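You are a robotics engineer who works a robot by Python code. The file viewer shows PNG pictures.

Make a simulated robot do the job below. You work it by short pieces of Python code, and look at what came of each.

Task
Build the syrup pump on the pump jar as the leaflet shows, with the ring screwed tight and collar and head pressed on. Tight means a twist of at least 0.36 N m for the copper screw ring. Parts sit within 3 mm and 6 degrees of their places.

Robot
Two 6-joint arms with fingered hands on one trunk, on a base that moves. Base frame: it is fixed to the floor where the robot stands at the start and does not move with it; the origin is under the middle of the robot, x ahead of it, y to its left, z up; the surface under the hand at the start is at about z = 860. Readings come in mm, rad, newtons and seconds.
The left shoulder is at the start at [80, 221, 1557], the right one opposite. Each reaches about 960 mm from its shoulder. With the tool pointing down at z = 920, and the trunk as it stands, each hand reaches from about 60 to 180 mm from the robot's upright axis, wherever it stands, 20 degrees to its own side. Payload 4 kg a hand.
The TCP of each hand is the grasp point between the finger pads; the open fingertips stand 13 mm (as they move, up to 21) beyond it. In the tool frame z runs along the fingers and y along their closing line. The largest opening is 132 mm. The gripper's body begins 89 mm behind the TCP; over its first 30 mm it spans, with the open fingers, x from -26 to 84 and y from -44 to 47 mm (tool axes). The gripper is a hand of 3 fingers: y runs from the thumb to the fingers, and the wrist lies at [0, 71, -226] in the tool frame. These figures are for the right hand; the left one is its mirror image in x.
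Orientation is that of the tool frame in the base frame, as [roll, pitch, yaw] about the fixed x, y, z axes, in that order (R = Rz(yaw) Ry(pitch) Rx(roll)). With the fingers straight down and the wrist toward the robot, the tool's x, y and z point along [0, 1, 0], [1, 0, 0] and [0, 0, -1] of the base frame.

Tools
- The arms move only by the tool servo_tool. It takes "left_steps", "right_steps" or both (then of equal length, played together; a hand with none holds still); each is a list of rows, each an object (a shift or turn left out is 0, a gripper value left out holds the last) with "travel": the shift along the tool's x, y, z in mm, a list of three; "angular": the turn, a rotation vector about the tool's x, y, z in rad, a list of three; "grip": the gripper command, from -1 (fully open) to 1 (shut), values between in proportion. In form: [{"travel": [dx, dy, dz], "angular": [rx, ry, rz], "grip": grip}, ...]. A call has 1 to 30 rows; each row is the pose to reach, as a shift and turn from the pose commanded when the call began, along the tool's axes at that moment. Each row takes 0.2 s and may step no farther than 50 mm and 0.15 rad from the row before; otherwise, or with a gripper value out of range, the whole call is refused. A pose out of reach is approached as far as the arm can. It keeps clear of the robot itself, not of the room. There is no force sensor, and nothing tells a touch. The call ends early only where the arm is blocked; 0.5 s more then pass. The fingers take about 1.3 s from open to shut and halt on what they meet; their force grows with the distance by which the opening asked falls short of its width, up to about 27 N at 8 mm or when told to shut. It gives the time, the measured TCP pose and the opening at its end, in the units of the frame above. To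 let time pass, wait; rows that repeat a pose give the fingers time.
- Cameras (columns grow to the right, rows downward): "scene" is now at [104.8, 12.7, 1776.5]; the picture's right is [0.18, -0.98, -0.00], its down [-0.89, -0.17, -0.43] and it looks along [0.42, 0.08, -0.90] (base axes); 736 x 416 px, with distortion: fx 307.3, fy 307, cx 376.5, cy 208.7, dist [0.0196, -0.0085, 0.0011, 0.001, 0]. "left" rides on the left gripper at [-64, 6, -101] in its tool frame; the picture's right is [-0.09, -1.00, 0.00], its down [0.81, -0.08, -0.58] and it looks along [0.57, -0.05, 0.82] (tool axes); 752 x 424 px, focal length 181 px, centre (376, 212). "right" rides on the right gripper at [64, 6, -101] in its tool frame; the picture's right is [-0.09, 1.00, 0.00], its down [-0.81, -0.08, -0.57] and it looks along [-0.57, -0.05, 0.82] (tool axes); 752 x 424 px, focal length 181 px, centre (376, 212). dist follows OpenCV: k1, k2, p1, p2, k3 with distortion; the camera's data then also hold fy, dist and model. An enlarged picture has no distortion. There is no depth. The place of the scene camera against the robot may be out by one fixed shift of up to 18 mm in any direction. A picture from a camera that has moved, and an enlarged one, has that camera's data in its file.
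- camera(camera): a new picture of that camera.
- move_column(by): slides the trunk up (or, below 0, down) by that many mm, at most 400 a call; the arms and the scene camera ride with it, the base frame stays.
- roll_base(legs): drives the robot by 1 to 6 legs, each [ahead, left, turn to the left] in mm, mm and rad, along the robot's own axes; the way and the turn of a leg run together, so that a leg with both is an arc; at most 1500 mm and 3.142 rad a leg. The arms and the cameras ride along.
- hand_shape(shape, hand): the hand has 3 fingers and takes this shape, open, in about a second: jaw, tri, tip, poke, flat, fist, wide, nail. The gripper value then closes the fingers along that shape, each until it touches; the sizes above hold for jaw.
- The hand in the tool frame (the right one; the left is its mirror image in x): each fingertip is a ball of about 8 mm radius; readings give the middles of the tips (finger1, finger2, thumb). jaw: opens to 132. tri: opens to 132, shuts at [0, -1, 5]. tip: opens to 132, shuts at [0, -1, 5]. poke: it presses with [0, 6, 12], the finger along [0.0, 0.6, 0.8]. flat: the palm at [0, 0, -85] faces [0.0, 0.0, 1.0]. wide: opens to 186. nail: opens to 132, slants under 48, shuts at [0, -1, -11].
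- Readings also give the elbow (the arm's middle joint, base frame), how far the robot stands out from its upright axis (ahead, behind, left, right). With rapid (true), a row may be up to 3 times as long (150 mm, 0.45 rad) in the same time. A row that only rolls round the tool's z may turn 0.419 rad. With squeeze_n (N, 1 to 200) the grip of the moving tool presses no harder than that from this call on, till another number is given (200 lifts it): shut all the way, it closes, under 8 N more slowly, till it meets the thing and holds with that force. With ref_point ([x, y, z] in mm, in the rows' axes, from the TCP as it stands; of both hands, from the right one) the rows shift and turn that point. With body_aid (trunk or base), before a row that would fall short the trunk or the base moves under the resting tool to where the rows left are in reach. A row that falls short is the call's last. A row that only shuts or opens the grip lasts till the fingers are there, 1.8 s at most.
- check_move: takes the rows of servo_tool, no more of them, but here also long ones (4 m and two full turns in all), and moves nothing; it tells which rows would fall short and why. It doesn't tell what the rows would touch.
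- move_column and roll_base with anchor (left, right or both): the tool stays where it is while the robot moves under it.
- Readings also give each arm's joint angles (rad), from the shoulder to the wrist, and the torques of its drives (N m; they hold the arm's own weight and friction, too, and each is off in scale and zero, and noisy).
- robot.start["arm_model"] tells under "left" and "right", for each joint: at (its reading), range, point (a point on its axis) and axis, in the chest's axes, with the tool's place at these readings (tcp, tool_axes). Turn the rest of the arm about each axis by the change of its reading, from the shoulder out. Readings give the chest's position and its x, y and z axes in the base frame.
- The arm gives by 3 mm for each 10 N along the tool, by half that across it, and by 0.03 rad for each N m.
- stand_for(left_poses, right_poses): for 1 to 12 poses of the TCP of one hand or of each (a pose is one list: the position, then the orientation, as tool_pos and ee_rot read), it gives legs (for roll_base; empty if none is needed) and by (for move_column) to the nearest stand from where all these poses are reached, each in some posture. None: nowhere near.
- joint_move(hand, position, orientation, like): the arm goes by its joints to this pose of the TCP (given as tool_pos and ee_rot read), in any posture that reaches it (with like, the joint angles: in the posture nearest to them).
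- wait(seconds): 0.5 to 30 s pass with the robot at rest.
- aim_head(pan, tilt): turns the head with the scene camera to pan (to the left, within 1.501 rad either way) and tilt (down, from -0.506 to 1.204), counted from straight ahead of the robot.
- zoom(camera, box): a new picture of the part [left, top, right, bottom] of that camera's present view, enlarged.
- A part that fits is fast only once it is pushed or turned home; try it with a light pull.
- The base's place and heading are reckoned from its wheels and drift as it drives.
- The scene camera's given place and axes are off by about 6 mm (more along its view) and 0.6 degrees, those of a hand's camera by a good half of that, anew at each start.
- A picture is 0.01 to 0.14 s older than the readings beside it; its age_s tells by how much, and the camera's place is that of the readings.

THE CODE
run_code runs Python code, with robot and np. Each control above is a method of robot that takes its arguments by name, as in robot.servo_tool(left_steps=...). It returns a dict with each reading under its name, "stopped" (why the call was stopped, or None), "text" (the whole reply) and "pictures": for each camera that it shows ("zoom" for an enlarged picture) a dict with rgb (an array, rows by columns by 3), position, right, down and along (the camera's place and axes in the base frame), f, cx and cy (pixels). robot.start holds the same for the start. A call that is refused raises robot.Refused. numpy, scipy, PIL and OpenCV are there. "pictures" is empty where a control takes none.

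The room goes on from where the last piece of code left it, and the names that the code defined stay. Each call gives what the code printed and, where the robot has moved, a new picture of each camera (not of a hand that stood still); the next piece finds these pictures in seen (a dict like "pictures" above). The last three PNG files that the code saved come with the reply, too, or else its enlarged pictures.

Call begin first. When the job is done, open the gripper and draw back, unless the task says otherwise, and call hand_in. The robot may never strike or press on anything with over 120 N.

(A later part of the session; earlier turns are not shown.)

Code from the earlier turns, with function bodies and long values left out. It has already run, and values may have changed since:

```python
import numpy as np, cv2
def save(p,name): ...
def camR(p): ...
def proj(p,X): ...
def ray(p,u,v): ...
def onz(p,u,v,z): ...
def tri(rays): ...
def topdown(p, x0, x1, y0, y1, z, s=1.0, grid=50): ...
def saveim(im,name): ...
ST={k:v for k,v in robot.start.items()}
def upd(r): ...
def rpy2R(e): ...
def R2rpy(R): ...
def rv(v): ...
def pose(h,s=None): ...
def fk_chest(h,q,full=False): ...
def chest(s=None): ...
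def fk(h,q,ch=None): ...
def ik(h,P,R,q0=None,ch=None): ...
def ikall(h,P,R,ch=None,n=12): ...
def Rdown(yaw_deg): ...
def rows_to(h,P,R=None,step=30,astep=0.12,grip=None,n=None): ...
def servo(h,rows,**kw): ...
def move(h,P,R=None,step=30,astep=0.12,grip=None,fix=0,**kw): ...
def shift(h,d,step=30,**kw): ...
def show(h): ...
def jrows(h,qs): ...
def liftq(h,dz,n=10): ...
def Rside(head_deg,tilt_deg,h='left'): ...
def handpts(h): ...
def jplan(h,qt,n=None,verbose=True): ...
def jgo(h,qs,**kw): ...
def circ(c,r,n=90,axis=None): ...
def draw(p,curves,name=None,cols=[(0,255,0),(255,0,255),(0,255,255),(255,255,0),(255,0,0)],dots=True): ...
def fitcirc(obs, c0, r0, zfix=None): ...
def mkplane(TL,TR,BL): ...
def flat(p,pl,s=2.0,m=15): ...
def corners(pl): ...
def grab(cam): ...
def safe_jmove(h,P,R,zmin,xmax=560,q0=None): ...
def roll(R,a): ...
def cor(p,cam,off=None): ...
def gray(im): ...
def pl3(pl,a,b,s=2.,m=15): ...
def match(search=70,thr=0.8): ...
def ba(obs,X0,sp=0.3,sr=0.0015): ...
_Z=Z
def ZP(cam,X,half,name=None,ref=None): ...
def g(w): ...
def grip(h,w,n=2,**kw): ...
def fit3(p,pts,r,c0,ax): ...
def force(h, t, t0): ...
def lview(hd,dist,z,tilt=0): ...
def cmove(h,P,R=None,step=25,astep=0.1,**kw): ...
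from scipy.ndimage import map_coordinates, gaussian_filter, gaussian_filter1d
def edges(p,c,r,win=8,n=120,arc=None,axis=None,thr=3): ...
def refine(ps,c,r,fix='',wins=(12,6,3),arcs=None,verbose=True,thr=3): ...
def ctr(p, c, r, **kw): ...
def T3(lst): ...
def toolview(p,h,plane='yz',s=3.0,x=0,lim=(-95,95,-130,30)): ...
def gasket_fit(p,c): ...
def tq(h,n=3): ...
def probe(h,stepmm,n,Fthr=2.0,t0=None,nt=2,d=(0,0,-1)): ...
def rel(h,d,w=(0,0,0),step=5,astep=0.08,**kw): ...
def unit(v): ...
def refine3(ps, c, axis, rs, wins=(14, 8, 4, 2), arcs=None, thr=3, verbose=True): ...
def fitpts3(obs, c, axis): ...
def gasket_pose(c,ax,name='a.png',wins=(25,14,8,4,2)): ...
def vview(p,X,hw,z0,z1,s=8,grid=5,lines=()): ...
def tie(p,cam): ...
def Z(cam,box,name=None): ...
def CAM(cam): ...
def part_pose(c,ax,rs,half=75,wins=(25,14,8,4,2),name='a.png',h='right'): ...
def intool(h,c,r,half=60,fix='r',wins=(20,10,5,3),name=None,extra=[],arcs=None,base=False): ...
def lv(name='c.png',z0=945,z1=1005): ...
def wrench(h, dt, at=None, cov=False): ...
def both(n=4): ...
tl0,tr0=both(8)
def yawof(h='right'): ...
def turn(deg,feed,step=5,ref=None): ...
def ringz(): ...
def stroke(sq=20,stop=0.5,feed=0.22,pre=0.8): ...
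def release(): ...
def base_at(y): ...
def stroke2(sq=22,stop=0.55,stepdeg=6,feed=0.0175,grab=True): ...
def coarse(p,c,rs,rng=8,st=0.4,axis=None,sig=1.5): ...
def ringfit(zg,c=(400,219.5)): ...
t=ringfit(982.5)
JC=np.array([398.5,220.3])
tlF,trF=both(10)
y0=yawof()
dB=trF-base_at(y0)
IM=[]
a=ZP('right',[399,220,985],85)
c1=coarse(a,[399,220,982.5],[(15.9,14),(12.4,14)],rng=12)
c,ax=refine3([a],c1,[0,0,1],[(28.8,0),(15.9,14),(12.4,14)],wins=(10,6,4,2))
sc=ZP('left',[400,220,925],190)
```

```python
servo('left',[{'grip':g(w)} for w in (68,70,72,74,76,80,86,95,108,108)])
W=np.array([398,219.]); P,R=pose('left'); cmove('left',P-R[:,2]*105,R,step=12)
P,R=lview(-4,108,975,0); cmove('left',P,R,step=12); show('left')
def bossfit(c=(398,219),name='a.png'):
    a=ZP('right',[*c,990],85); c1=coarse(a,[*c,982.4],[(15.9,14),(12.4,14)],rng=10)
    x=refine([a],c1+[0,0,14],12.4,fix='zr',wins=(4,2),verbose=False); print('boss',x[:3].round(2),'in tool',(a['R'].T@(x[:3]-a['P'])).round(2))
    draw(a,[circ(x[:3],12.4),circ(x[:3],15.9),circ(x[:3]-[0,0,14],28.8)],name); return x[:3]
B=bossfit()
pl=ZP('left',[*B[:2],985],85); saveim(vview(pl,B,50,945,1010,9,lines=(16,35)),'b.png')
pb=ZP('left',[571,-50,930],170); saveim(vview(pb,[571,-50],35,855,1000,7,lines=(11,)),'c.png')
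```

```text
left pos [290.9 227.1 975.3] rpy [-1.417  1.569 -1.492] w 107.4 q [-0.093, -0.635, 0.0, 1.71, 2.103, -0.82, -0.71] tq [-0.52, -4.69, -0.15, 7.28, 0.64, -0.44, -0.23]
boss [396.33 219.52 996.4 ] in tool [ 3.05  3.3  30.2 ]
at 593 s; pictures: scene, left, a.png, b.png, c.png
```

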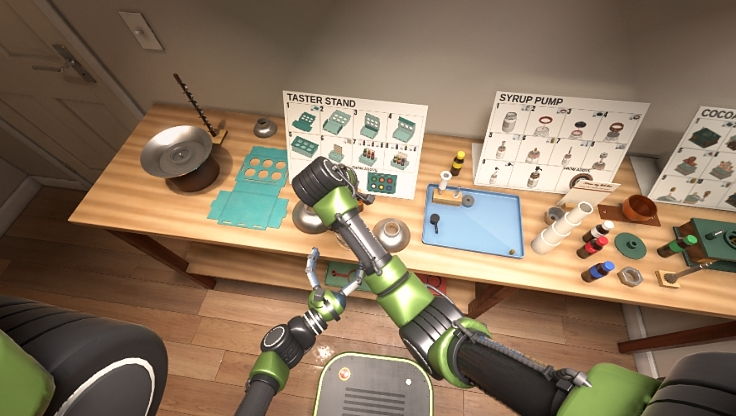

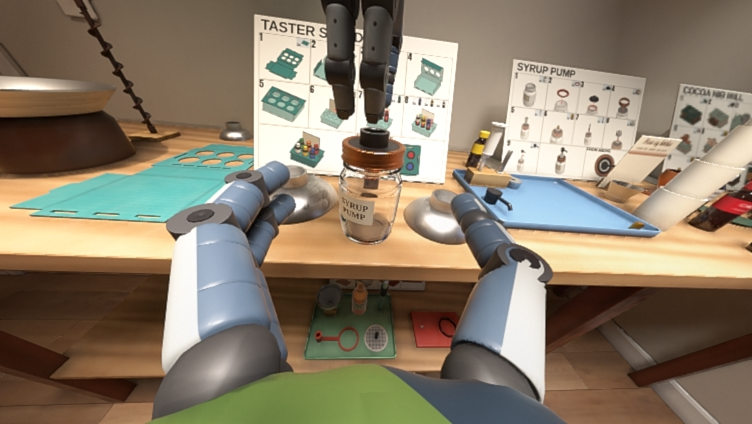

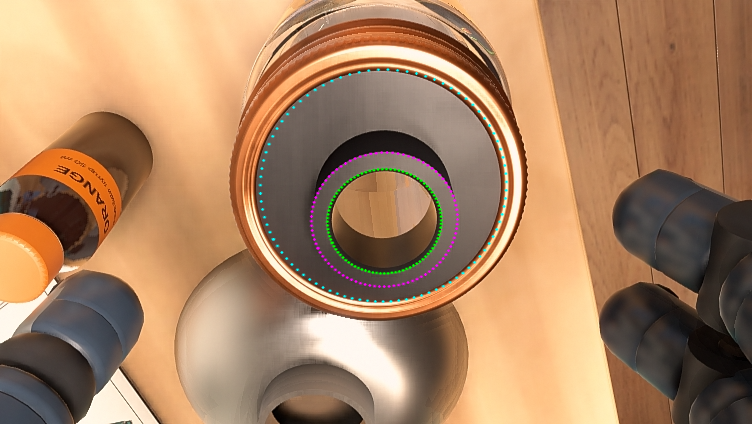

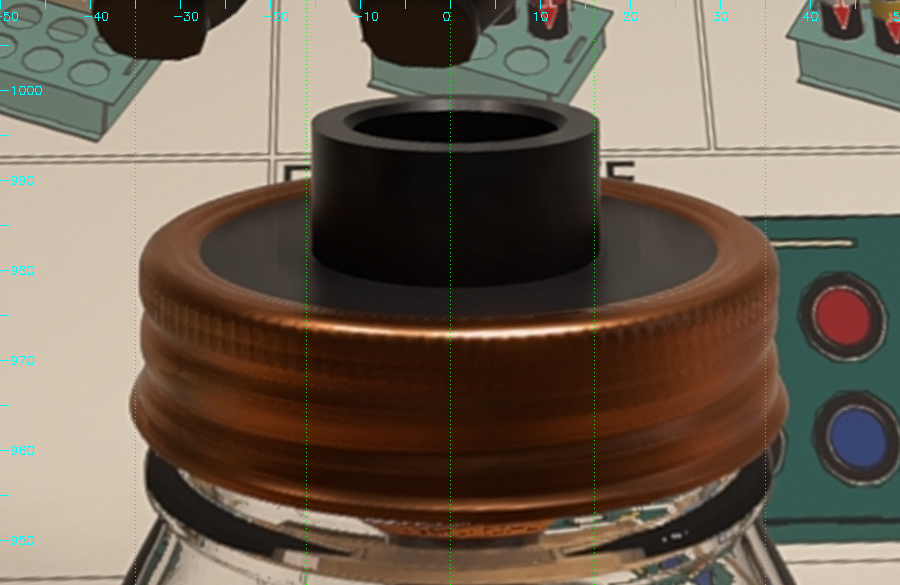

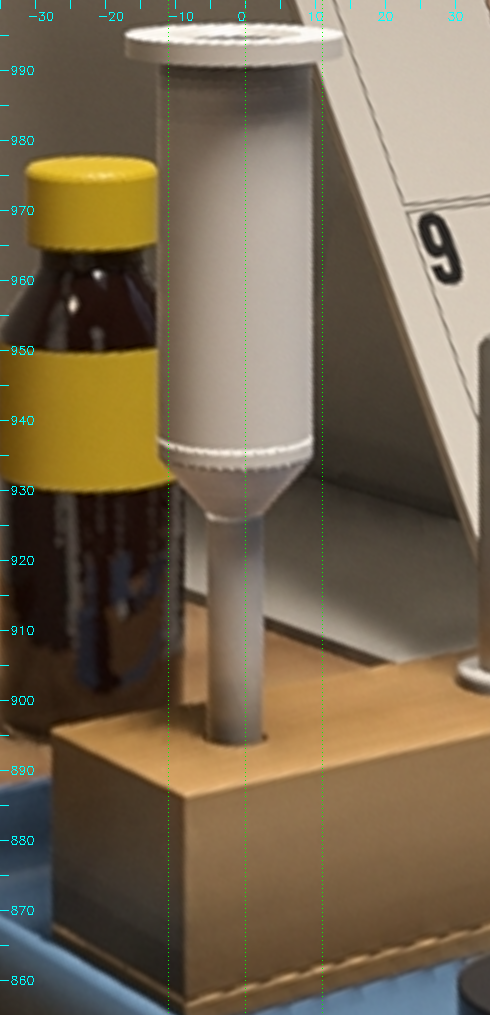

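```python
for z in (1000,1135):
    for yaw in (165,185): print(z,yaw,ik('right',np.array([*B[:2],z]),Rdown(yaw)))
grip('right',44)
cmove('right',[430,120,1055],Rdown(155),step=25)
cmove('right',[500,-40,1055],Rdown(130),step=25)
cmove('right',[572,-49,1030],Rdown(125),step=15); show('right')
a=ZP('right',[572,-49,995],55); c1=coarse(a,[572,-49,995.3],[(15.6,0),(8.3,0)],rng=6)
x=refine([a],c1,15.6,fix='zr',wins=(6,3,2)); x2=refine([a],x[:3],8.3,fix='z',wins=(8,4,2)); t=a['R'].T@(x[:3]-a['P']); print(t)
draw(a,[circ(x[:3],15.6),circ(x2[:3],x2[3])],'a.png');
```

```text
1000 165 (array([-0.795,  0.345,  0.   ,  1.539, -0.594, -1.507, -2.161]), np.float64(1.1878944304671032e-05))
1000 185 (array([-0.763,  0.295,  0.   ,  1.611, -0.423, -1.348, -2.491]), np.float64(2.2435401991900293e-06))
1135 165 (array([-0.795,  0.477,  0.   ,  1.753, -0.609, -1.793, -2.358]), np.float64(2.1977160895253916e-06))
1135 185 (array([-0.762,  0.435,  0.   ,  1.824, -0.414, -1.671, -2.634]), np.float64(1.597157756022123e-05))
right width 41.2 tips [[12.5, 26.4, 3.9], [-12.1, 28.4, 4.3], [0.6, -27.7, 3.2]]
right pos [ 571.1  -49.6 1028.8] rpy [-3.139  0.007 -2.53 ] w 43.8 q [-0.23, 0.534, 0.0, 1.333, -0.641, -1.56, -2.042] tq [1.54, 16.83, 0.62, 5.94, -0.23, 0.02, 0.27]
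  c [569.98 -47.2  995.3 ] r 15.6 n [94] med 0.076
  c [569.79 -47.31 995.3 ] r 8.35 n [120] med 0.003
[ 0.066  2.113 33.571]
at 600 s; pictures: scene, right, a.png
```

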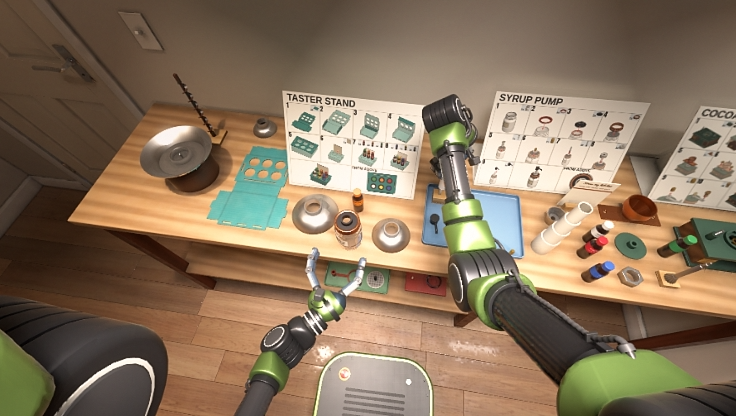

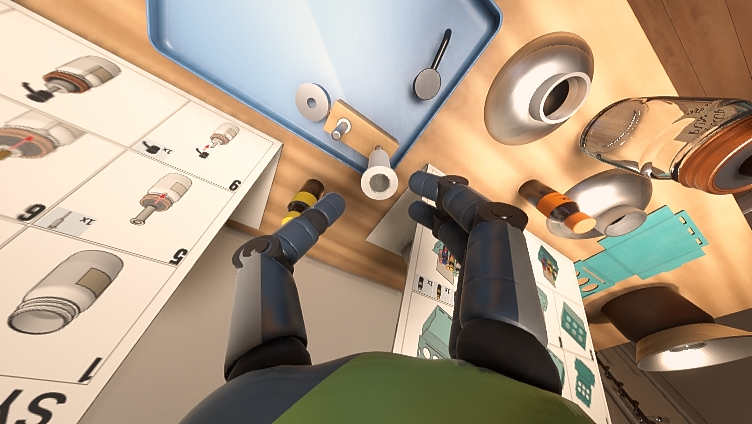

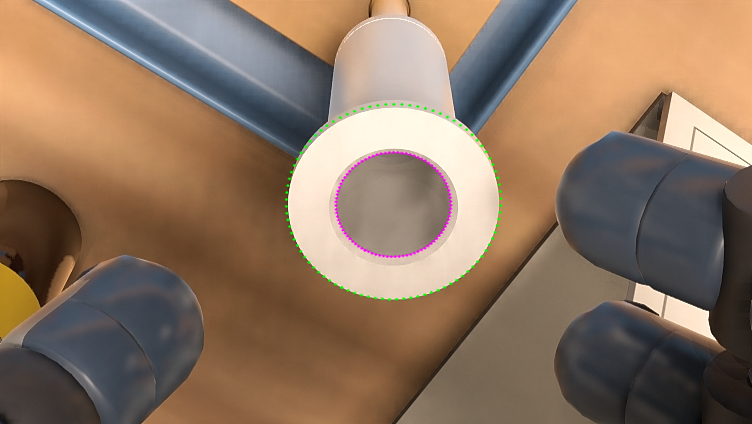

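```python
rel('right',[-0.2,0.6,41.3],step=5); show('right')
BODY=[(15.3,0),(9.3,0)]
def bodyfit(c,name='a.png',free=False):
    a=ZP('right',c,60); c1=coarse(a,c,BODY,rng=5); x=refine([a],c1,9.3,fix='zr',wins=(4,2),verbose=False)
    t=a['R'].T@(x[:3]-a['P']); print('flange',x[:3].round(2),'in tool',t.round(2)); draw(a,[circ(x[:3],15.3),circ(x[:3],9.3)],name); return t,x[:3],a
t,c,a=bodyfit(np.array([570,-47.2,995.3]),'b.png')
grip('right',26,n=1); grip('right',0,n=3,squeeze_n=7)
t,c,a=bodyfit(c,'a.png')
pb=ZP('left',[571,-50,940],170); saveim(vview(pb,[570,-47.2],35,855,1030,6,lines=(11,)),'c.png')
```

```text
right pos [574.  -45.7 987.3] rpy [-3.139  0.007 -2.53 ] w 43.8 q [-0.234, 0.525, 0.0, 1.223, -0.646, -1.466, -1.969] tq [0.4, 17.34, 0.42, 5.93, -0.29, -0.04, 0.3]
flange [571.23 -47.31 995.3 ] in tool [ 2.35  1.17 -8.51]
right width 25.9 tips [[13.0, 20.7, 4.9], [-12.9, 20.4, 5.7], [-0.3, -21.8, 4.1]]
right width 13.0 tips [[11.3, 15.1, 6.1], [-11.4, 11.3, 5.1], [-0.3, -16.2, 4.7]]
flange [571.67 -47.18 995.3 ] in tool [ 1.76  0.96 -8.7 ]
at 605 s; pictures: scene, right, b.png, a.png, c.png
```

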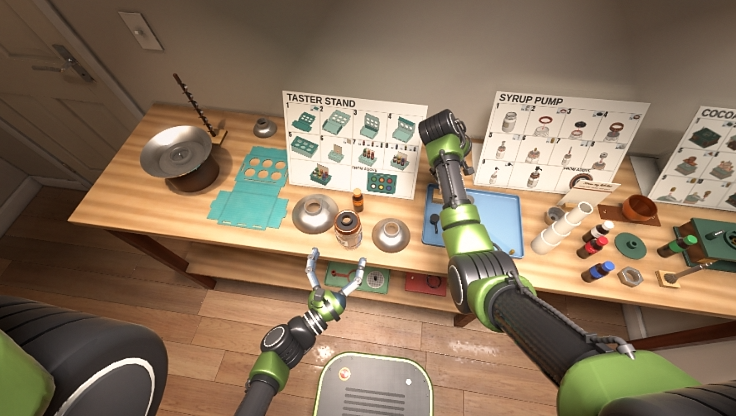

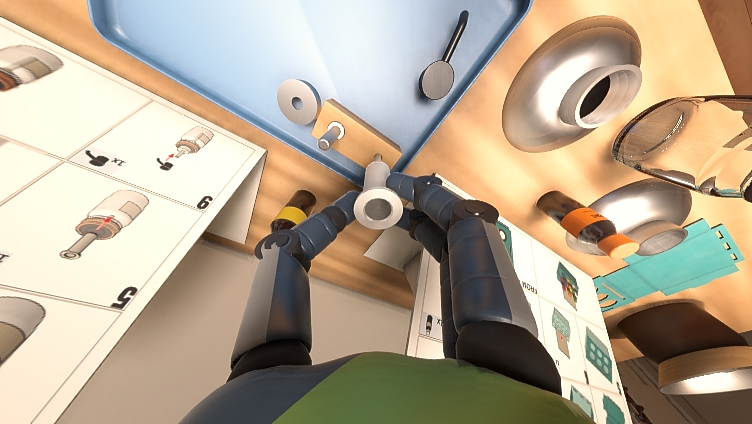

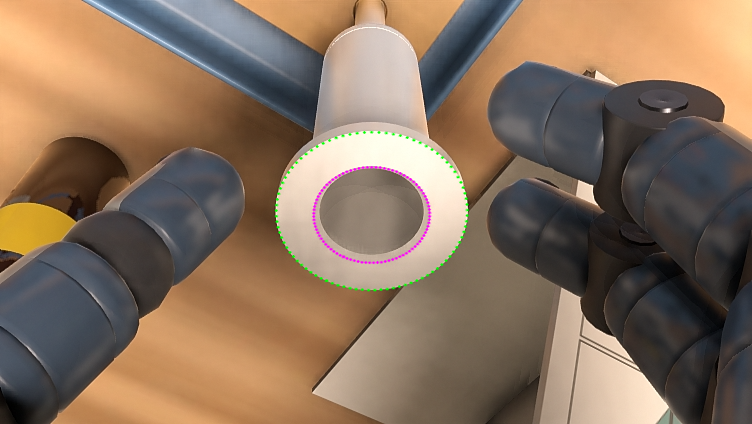

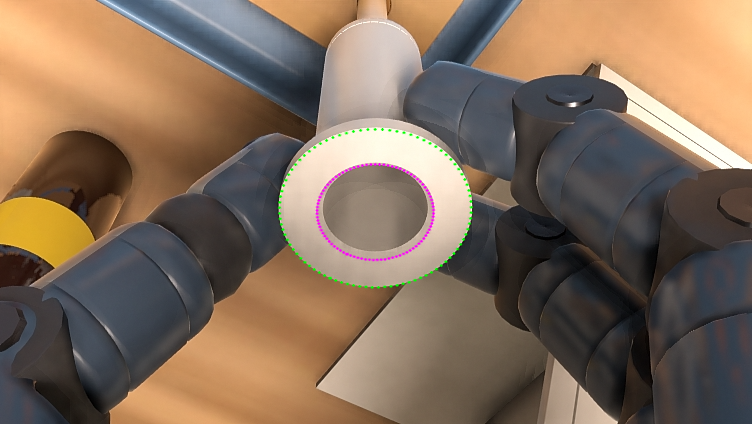

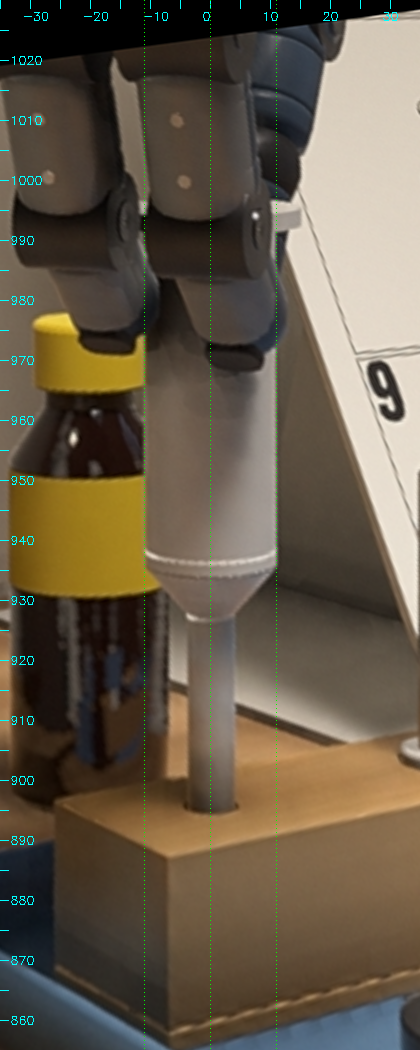

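```python
shift('right',[0,0,48],step=5); show('right'); print(ST['right_fingertips'])
t,c,a=bodyfit(c+[0,0,48],'a.png')
pb=ZP('left',[571,-50,960],200); saveim(vview(pb,[571,-47.2],35,855,1050,5,lines=(11,)),'c.png')
```

```text
right pos [ 572.5  -47.5 1034. ] rpy [-3.139  0.007 -2.53 ] w 11.7 q [-0.234, 0.541, 0.0, 1.337, -0.642, -1.569, -2.046] tq [0.68, 17.9, 0.28, 7.04, -0.26, -0.11, 0.26]
[[11.3, 15.1, 6.1], [-11.4, 11.3, 5.1], [-0.3, -16.2, 4.7]]
flange [ 569.82  -48.3  1043.3 ] in tool [ 2.63  1.43 -9.24]
at 608 s; pictures: scene, right, a.png, c.png
```

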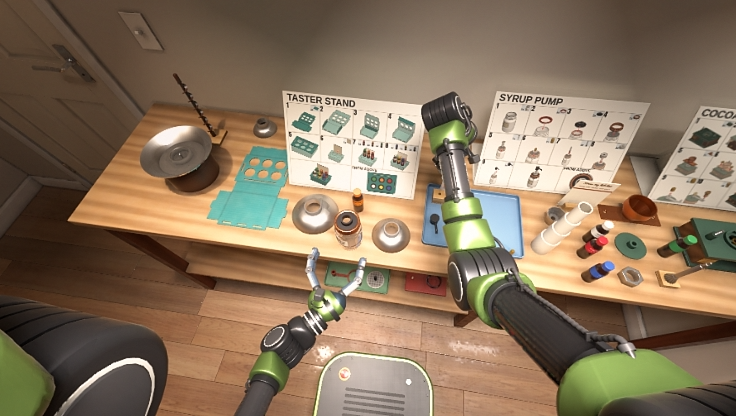

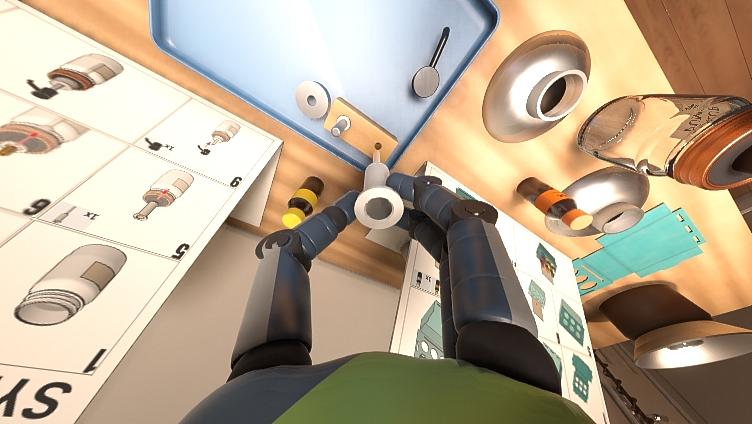

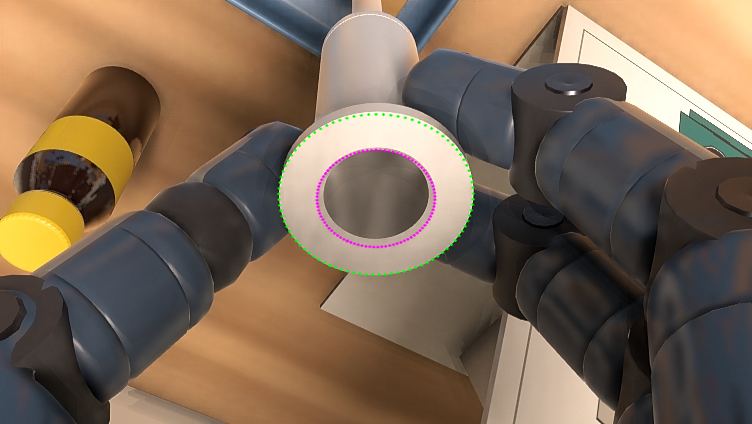

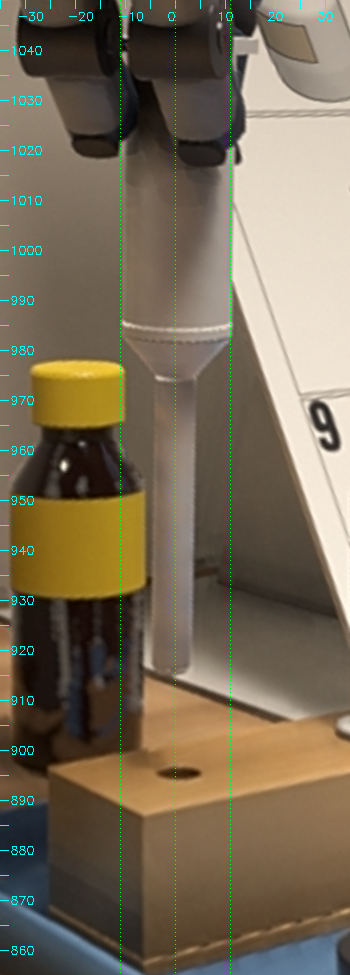

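```python
body_in=np.array([2.3,1.4,-8.8])
cmove('right',[500,-40,1100],Rdown(140),step=18)
Rj=Rdown(175); Pj=np.r_[B[:2],996.4+15+128]-Rj@body_in
cmove('right',[440,110,1130],Rdown(165),step=22); cmove('right',Pj,Rj,step=18); show('right'); print(ST['right_fingertips'])
P,R=pose('right'); t,c,a=bodyfit(P+R@body_in,'b.png')
pb=ZP('left',[*B[:2],1030],130); saveim(vview(pb,B,35,975,1100,6,lines=(4,11)),'c.png')
a=ZP('right',[*B[:2],1030],70); draw(a,[circ(B,12.4),circ([*c[:2],c[2]-128],4),circ([*c[:2],c[2]-59],11.1)],'a.png');
```

```text
right pos [ 398.6  221.8 1130.1] rpy [-3.14  -0.004 -1.66 ] w 12.1 q [-0.791, 0.454, 0.0, 1.784, -0.527, -1.723, -2.484] tq [0.17, 15.22, 0.98, 5.88, -0.15, 0.2, 0.27]
[[11.3, 15.1, 6.1], [-11.4, 11.3, 5.1], [-0.3, -16.2, 4.7]]
flange [ 397.23  220.15 1138.91] in tool [ 1.26  1.23 -7.65]
at 614 s; pictures: scene, right, b.png, c.png, a.png
```

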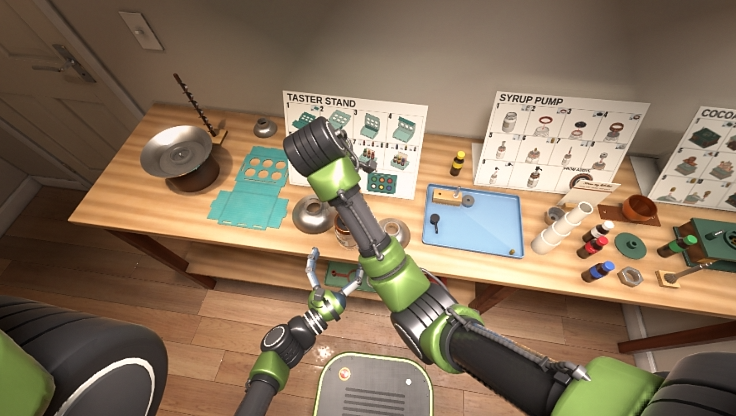

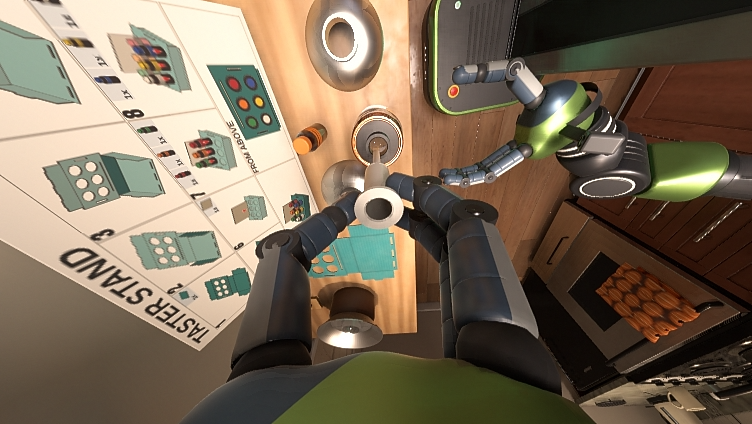

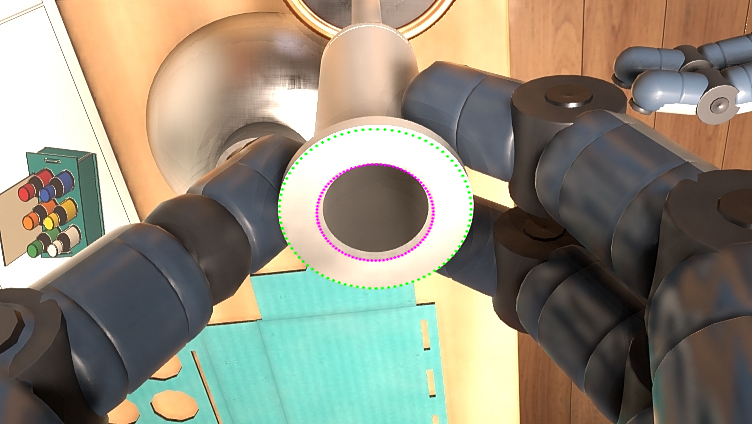

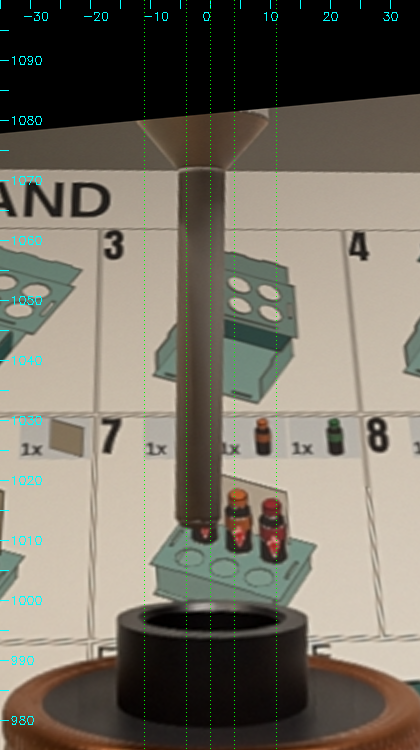

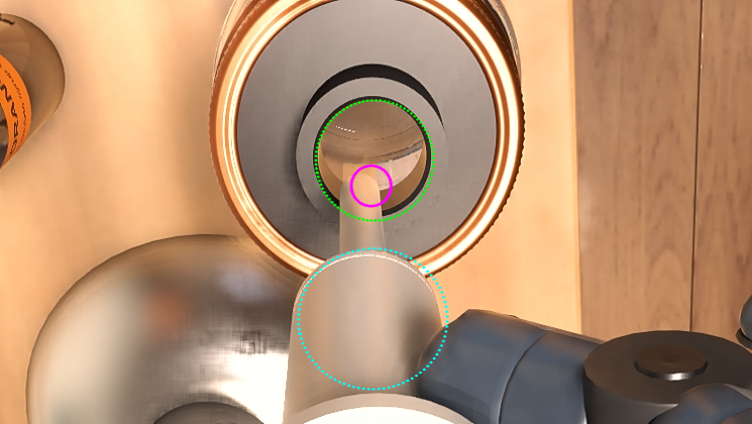

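```python
shift('right',[-1.5,-1.8,0],step=3); shift('right',[0,0,-70],step=7); show('right')
def sideviews(X,zc,z0,z1,lines=(11,),hw=25,s=9,rz=None):
    pb=ZP('left',[*X[:2],zc],max(70,(z1-z0)*1.0)); A=vview(pb,X,hw,z0,z1,s,lines=lines); saveim(A,'c.png'); return pb
sideviews(B,1020,980,1060)
a=ZP('right',[*B[:2],1010],55); c1=coarse(a,B,[(15.9,0),(28.8,-14)],rng=4); print(c1)
saveim(vview(a,B,25,975,1065,8,lines=(11,16)),'a.png')
```

```text
right pos [ 397.1  218.5 1060.5] rpy [-3.14  -0.004 -1.66 ] w 12.1 q [-0.787, 0.363, 0.0, 1.698, -0.518, -1.567, -2.398] tq [0.73, 13.89, 1.03, 6.71, -0.02, 0.24, 0.34]
[395.93  218.718 996.4  ]
at 617 s; pictures: scene, right, c.png, a.png
```

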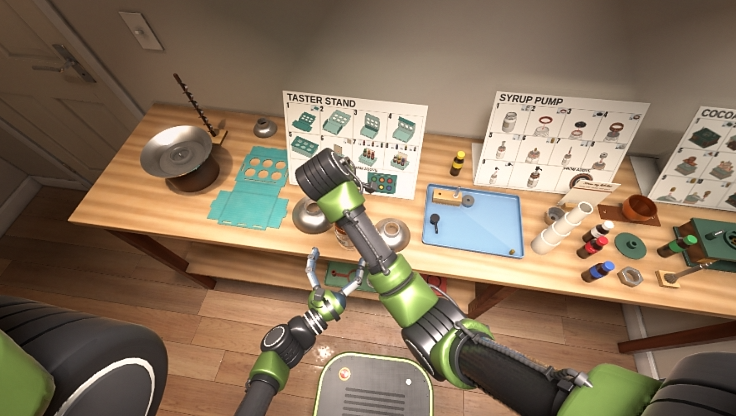

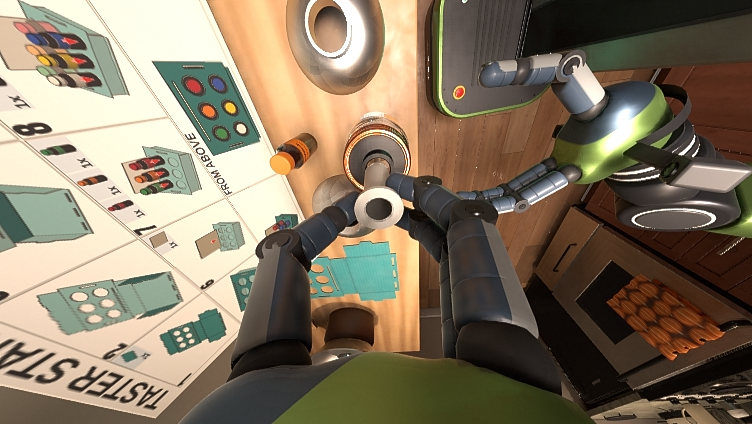

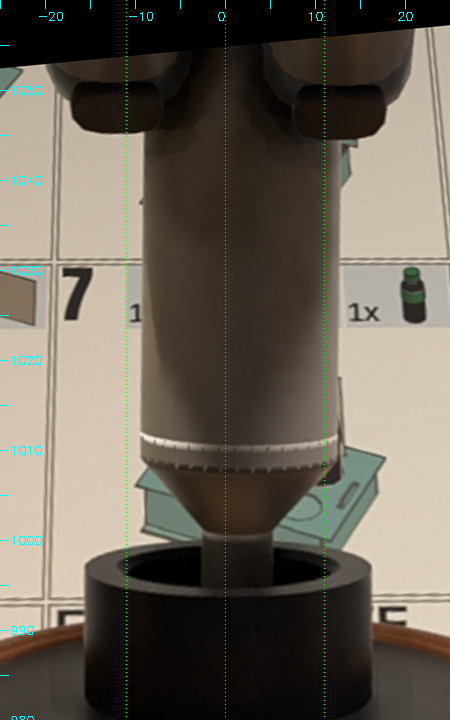

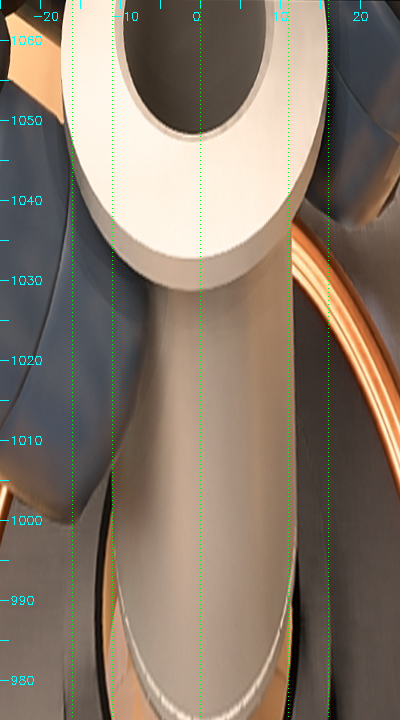

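```python
P,R=pose('right'); rel('right',R.T@np.array([0.5,1.2,0]),R.T@np.array([0,0.02,0]))
shift('right',[0,0,-8],step=3)
print(probe('right',3.0,6,2.5))
sideviews(B,1015,980,1050)
a=ZP('right',[*B[:2],1010],55,'a.png')
```

```text
3.0 [395.8, 221.6, 1049.6] [-0.2 -0.1  0.1]
  6.0 [397.4, 222.4, 1047.8] [-0.3 -0.2  1.1]
  9.0 [396.1, 221.9, 1044.1] [-0.6 -0.3  1. ]
  12.0 [396.7, 222.4, 1040.7] [-0.8 -0.7  0.9]
  15.0 [397.6, 222.0, 1038.0] [-0.5 -0.7  0.9]
  18.0 [397.2, 220.7, 1034.4] [-0.7 -0.3  0.7]
(None, array([-0.664, -0.276,  0.672]))
at 627 s; pictures: scene, right, c.png, a.png
```

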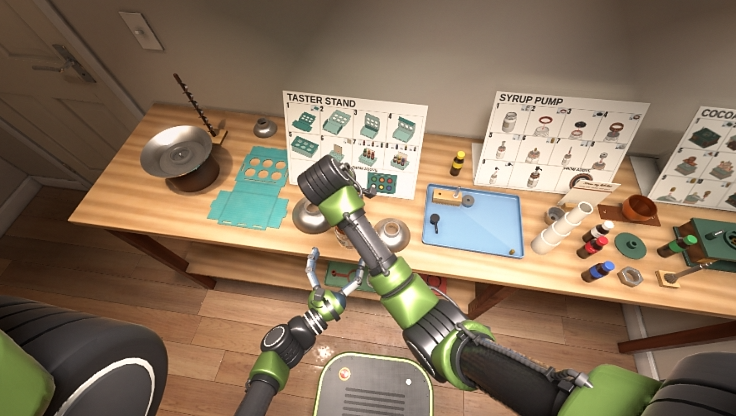

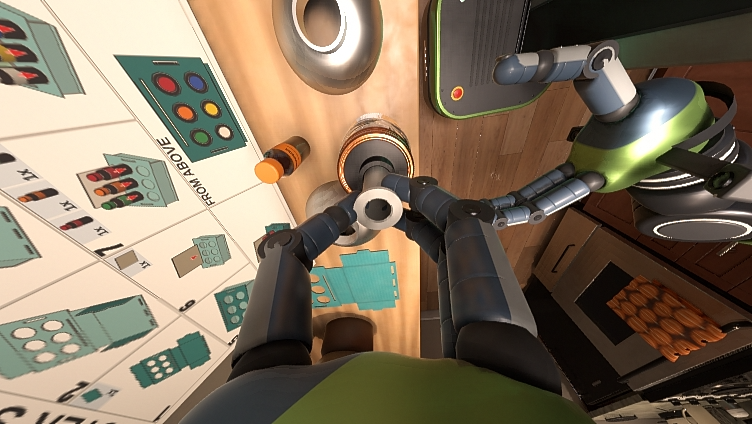

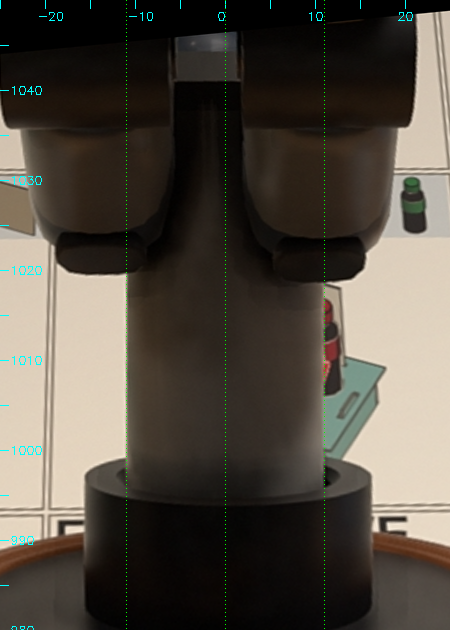

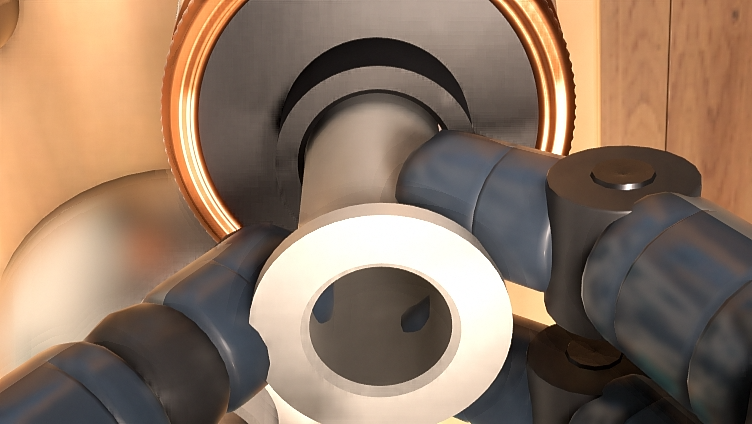

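```python
shift('right',[0,-0.5,-18],step=4)
print(probe('right',1.5,8,2.0))
pb=sideviews(B,1005,980,1040); saveim(vview(pb,B,25,980,1040,9),'b.png')
shift('right',[0,0,1.5],step=2)
servo('right',[{'grip':g(w)} for w in (14,16,18,20,22,24,26,28,30,33,36,40,44,44)])
shift('right',[0,0,25],step=5); show('right')
sideviews(B,1000,975,1030)
t,c,a=bodyfit(np.r_[B[:2],999.4],'a.png')
```

```text
1.5 [397.6, 222.0, 1015.3] [-0.4 -0.4  0.8]
  3.0 [396.8, 220.9, 1012.3] [-0.4  0.1  0.8]
  4.5 [395.9, 221.7, 1011.8] [-0.6 -0.6  0.9]
  6.0 [395.8, 220.4, 1011.9] [ 0.  -0.1  2. ]
  7.5 [397.6, 221.2, 1011.0] [ 0.1 -0.4  6.8]
(7.5, array([ 0.147, -0.405,  6.794]))
right pos [ 396.4  220.6 1035.6] rpy [ 3.124 -0.005 -1.661] w 41.8 q [-0.784, 0.353, 0.0, 1.641, -0.508, -1.524, -2.37] tq [0.9, 15.14, 0.43, 6.72, -0.09, 0.01, 0.24]
flange [394.2  214.92 999.4 ] in tool [ 5.35  1.39 36.02]
at 643 s; pictures: scene, right, b.png, c.png, a.png
```

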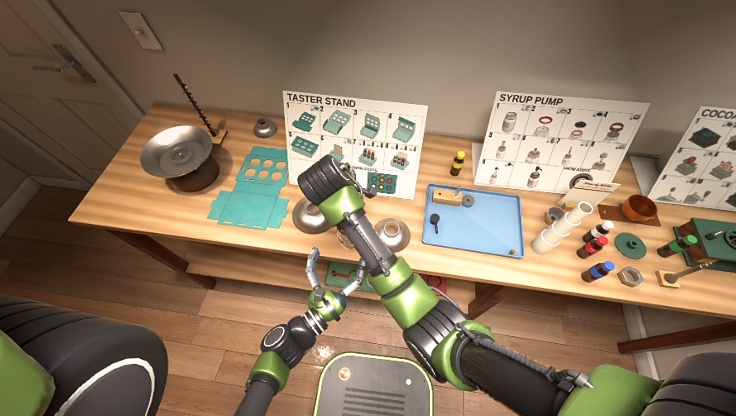

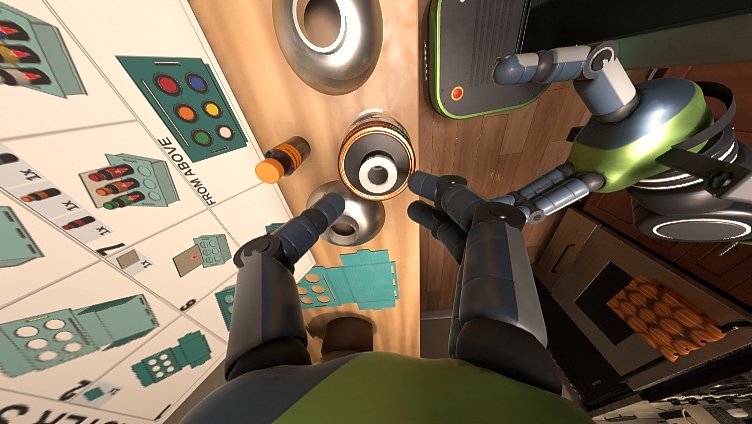

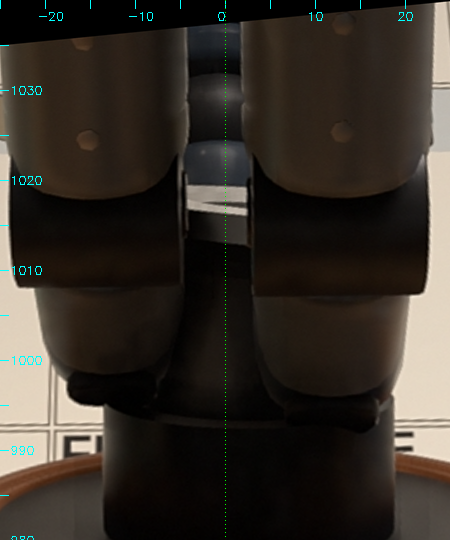

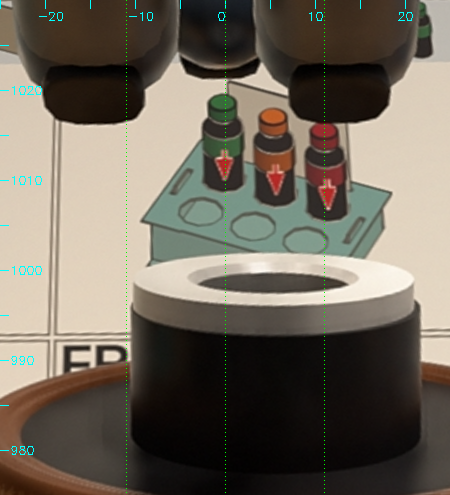

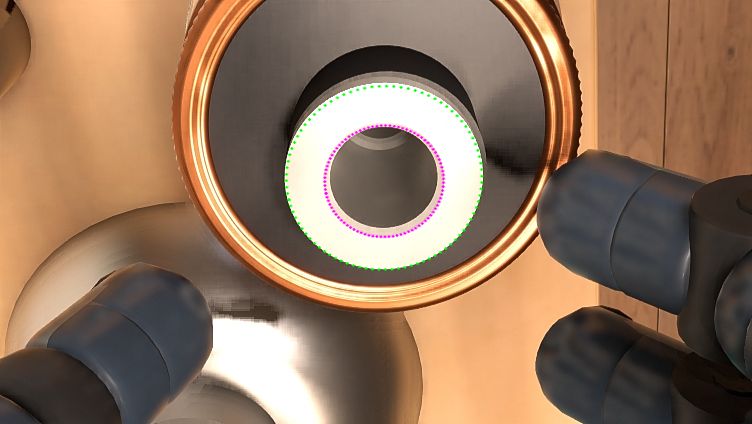

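```python
B=np.array([394.2,214.7,996.4])
grip('right',24)
cmove('right',[420,100,1050],Rdown(150),step=25)
cmove('right',[410,-190,1010],Rdown(100),step=25); show('right')
pb=ZP('left',[402,-263,875],90); A=vview(pb,[402,-263],25,855,900,10,lines=(5,))
pb=ZP('left',[569,-97,915],130); Bv=vview(pb,[569,-97],25,880,970,5,lines=(4,)); saveim(A,'b.png'); saveim(Bv,'c.png')
a=ZP('right',[402,-263,875],45,'a.png')
```

```text
right width 24.9 tips [[12.1, 20.4, 5.3], [-12.3, 20.8, 4.9], [-0.3, -21.1, 3.1]]
right pos [ 410.8 -189.  1008.9] rpy [-3.136 -0.006 -2.965] w 24.2 q [-0.005, 0.143, 0.0, 1.85, -0.712, -1.789, -1.977] tq [0.28, 10.68, 0.49, 5.61, -0.19, -0.19, 0.3]
at 650 s; pictures: scene, right, b.png, c.png, a.png
```

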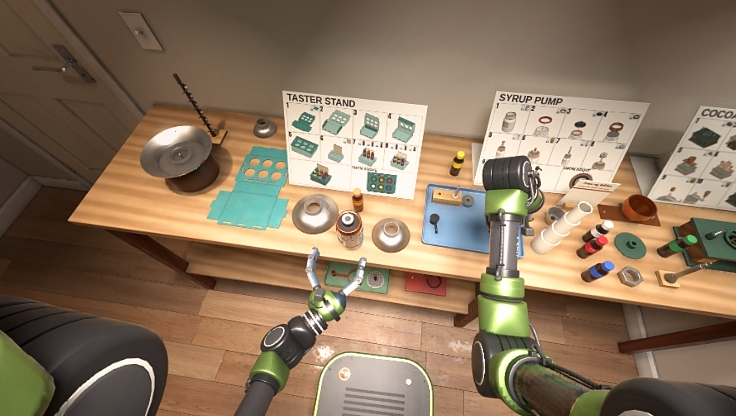

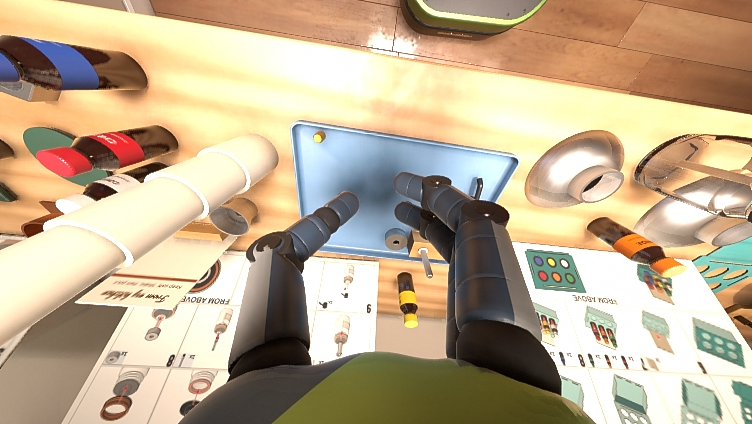

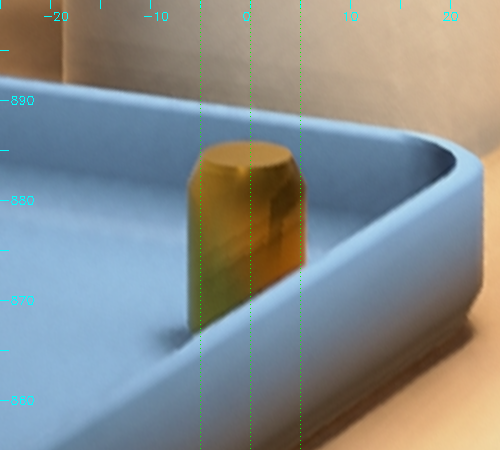

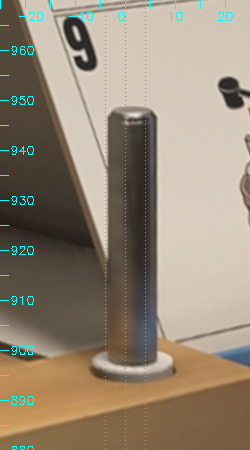

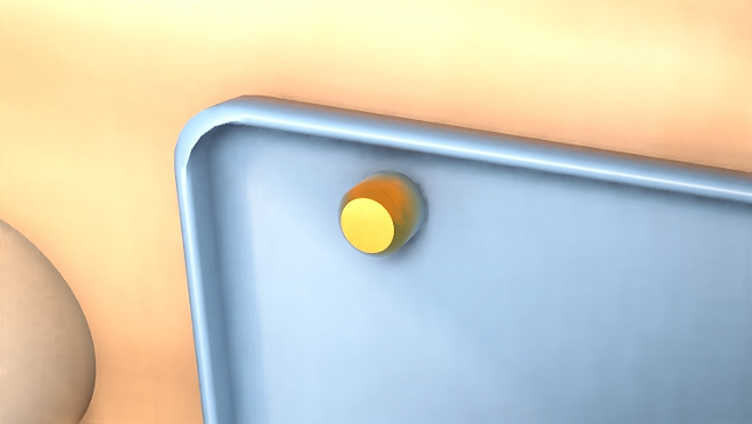

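```python
a=ZP('right',[402,-263,875],75)
x=refine([a],coarse(a,[402,-263.5,884.4],[(4.4,0)],rng=4),4.4,fix='z',wins=(4,2)); BR=x[:3]
im=topdown(a,370,440,-310,-220,875.5,10,grid=5); 
cc=circ([*BR[:2],875.5],6); 
for q in cc: cv2.circle(im,(int((-220-q[1])*10),int((440-q[0])*10)),1,(255,0,0),-1)
saveim(im,'a.png')
pb=ZP('left',[395,-270,870],110); saveim(vview(pb,[388,-290],30,850,890,10,lines=()),'b.png')
ref=CAM('right'); draw(ref,[circ([432,-349,861],25),circ([432,-349,920],25),circ([432,-349,980],23),circ([432,-349,1040],21)],'c.png');
```

```text
c [ 402.14 -261.95  884.4 ] r 4.47 n [120] med 0.005
at 650 s; pictures: a.png, b.png, c.png
```

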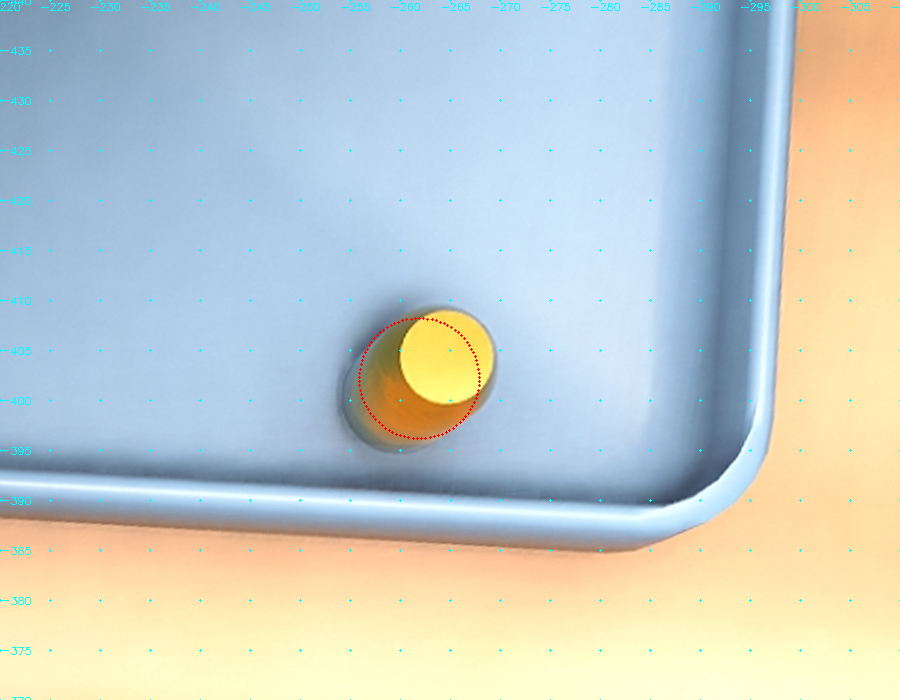

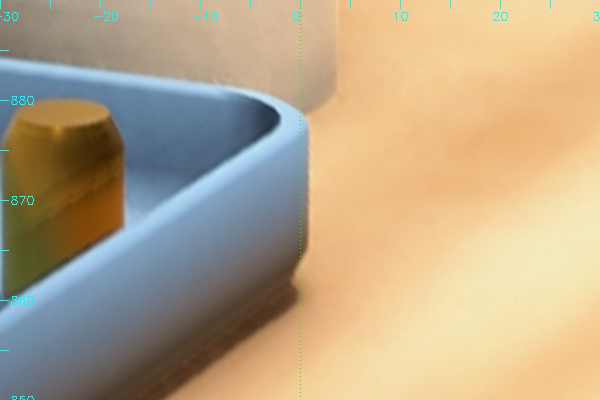

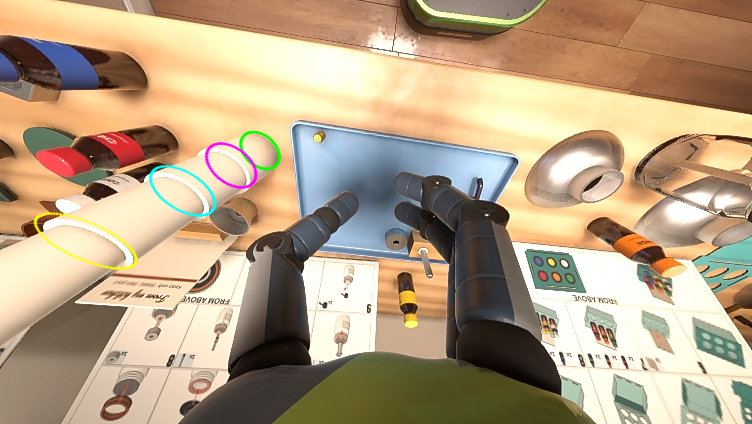

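```python
Rb=Rdown(63); br_in=np.array([5.7,-0.6,0])
Pb=np.r_[BR[:2],905]-Rb@br_in; print(ik('right',Pb-[0,0,23],Rb))
grip('right',15)
cmove('right',[405,-215,950],Rdown(75),step=15)
cmove('right',Pb,Rb,step=10); show('right'); print(ST['right_fingertips'])
def brassfit(c,name='a.png',fix='zr',rng=4):
    a=ZP('right',c,45); c1=coarse(a,c,[(4.45,0)],rng=rng,st=0.3); x=refine([a],c1,4.45,fix=fix,wins=(4,2),verbose=False)
    t=a['R'].T@(x[:3]-a['P']); print('brass top',x[:3].round(2),'in tool',t.round(2)); draw(a,[circ(x[:3],4.45),circ(x[:3]-[0,0,19],6)],name); return t,x[:3],a
t,c,a=brassfit(BR)
```

```text
(array([ 0.171,  0.24 ,  0.   ,  1.343, -0.678, -1.773, -1.347]), np.float64(8.176232309678215e-07))
right width 15.7 tips [[11.6, 15.6, 4.8], [-11.5, 15.6, 5.3], [-0.3, -17.3, 3.9]]
right pos [ 407.1 -264.8  907.1] rpy [-3.141 -0.003  2.674] w 15.6 q [0.173, 0.225, 0.0, 1.44, -0.689, -1.833, -1.403] tq [0.86, 12.19, 0.64, 6.0, -0.35, -0.35, 0.25]
[[12.8, 15.6, 5.9], [-11.5, 15.6, 5.3], [-0.3, -17.3, 3.9]]
brass top [ 402.07 -262.7   884.4 ] in tool [ 5.61 -0.95 22.53]
at 654 s; pictures: scene, right, a.png
```

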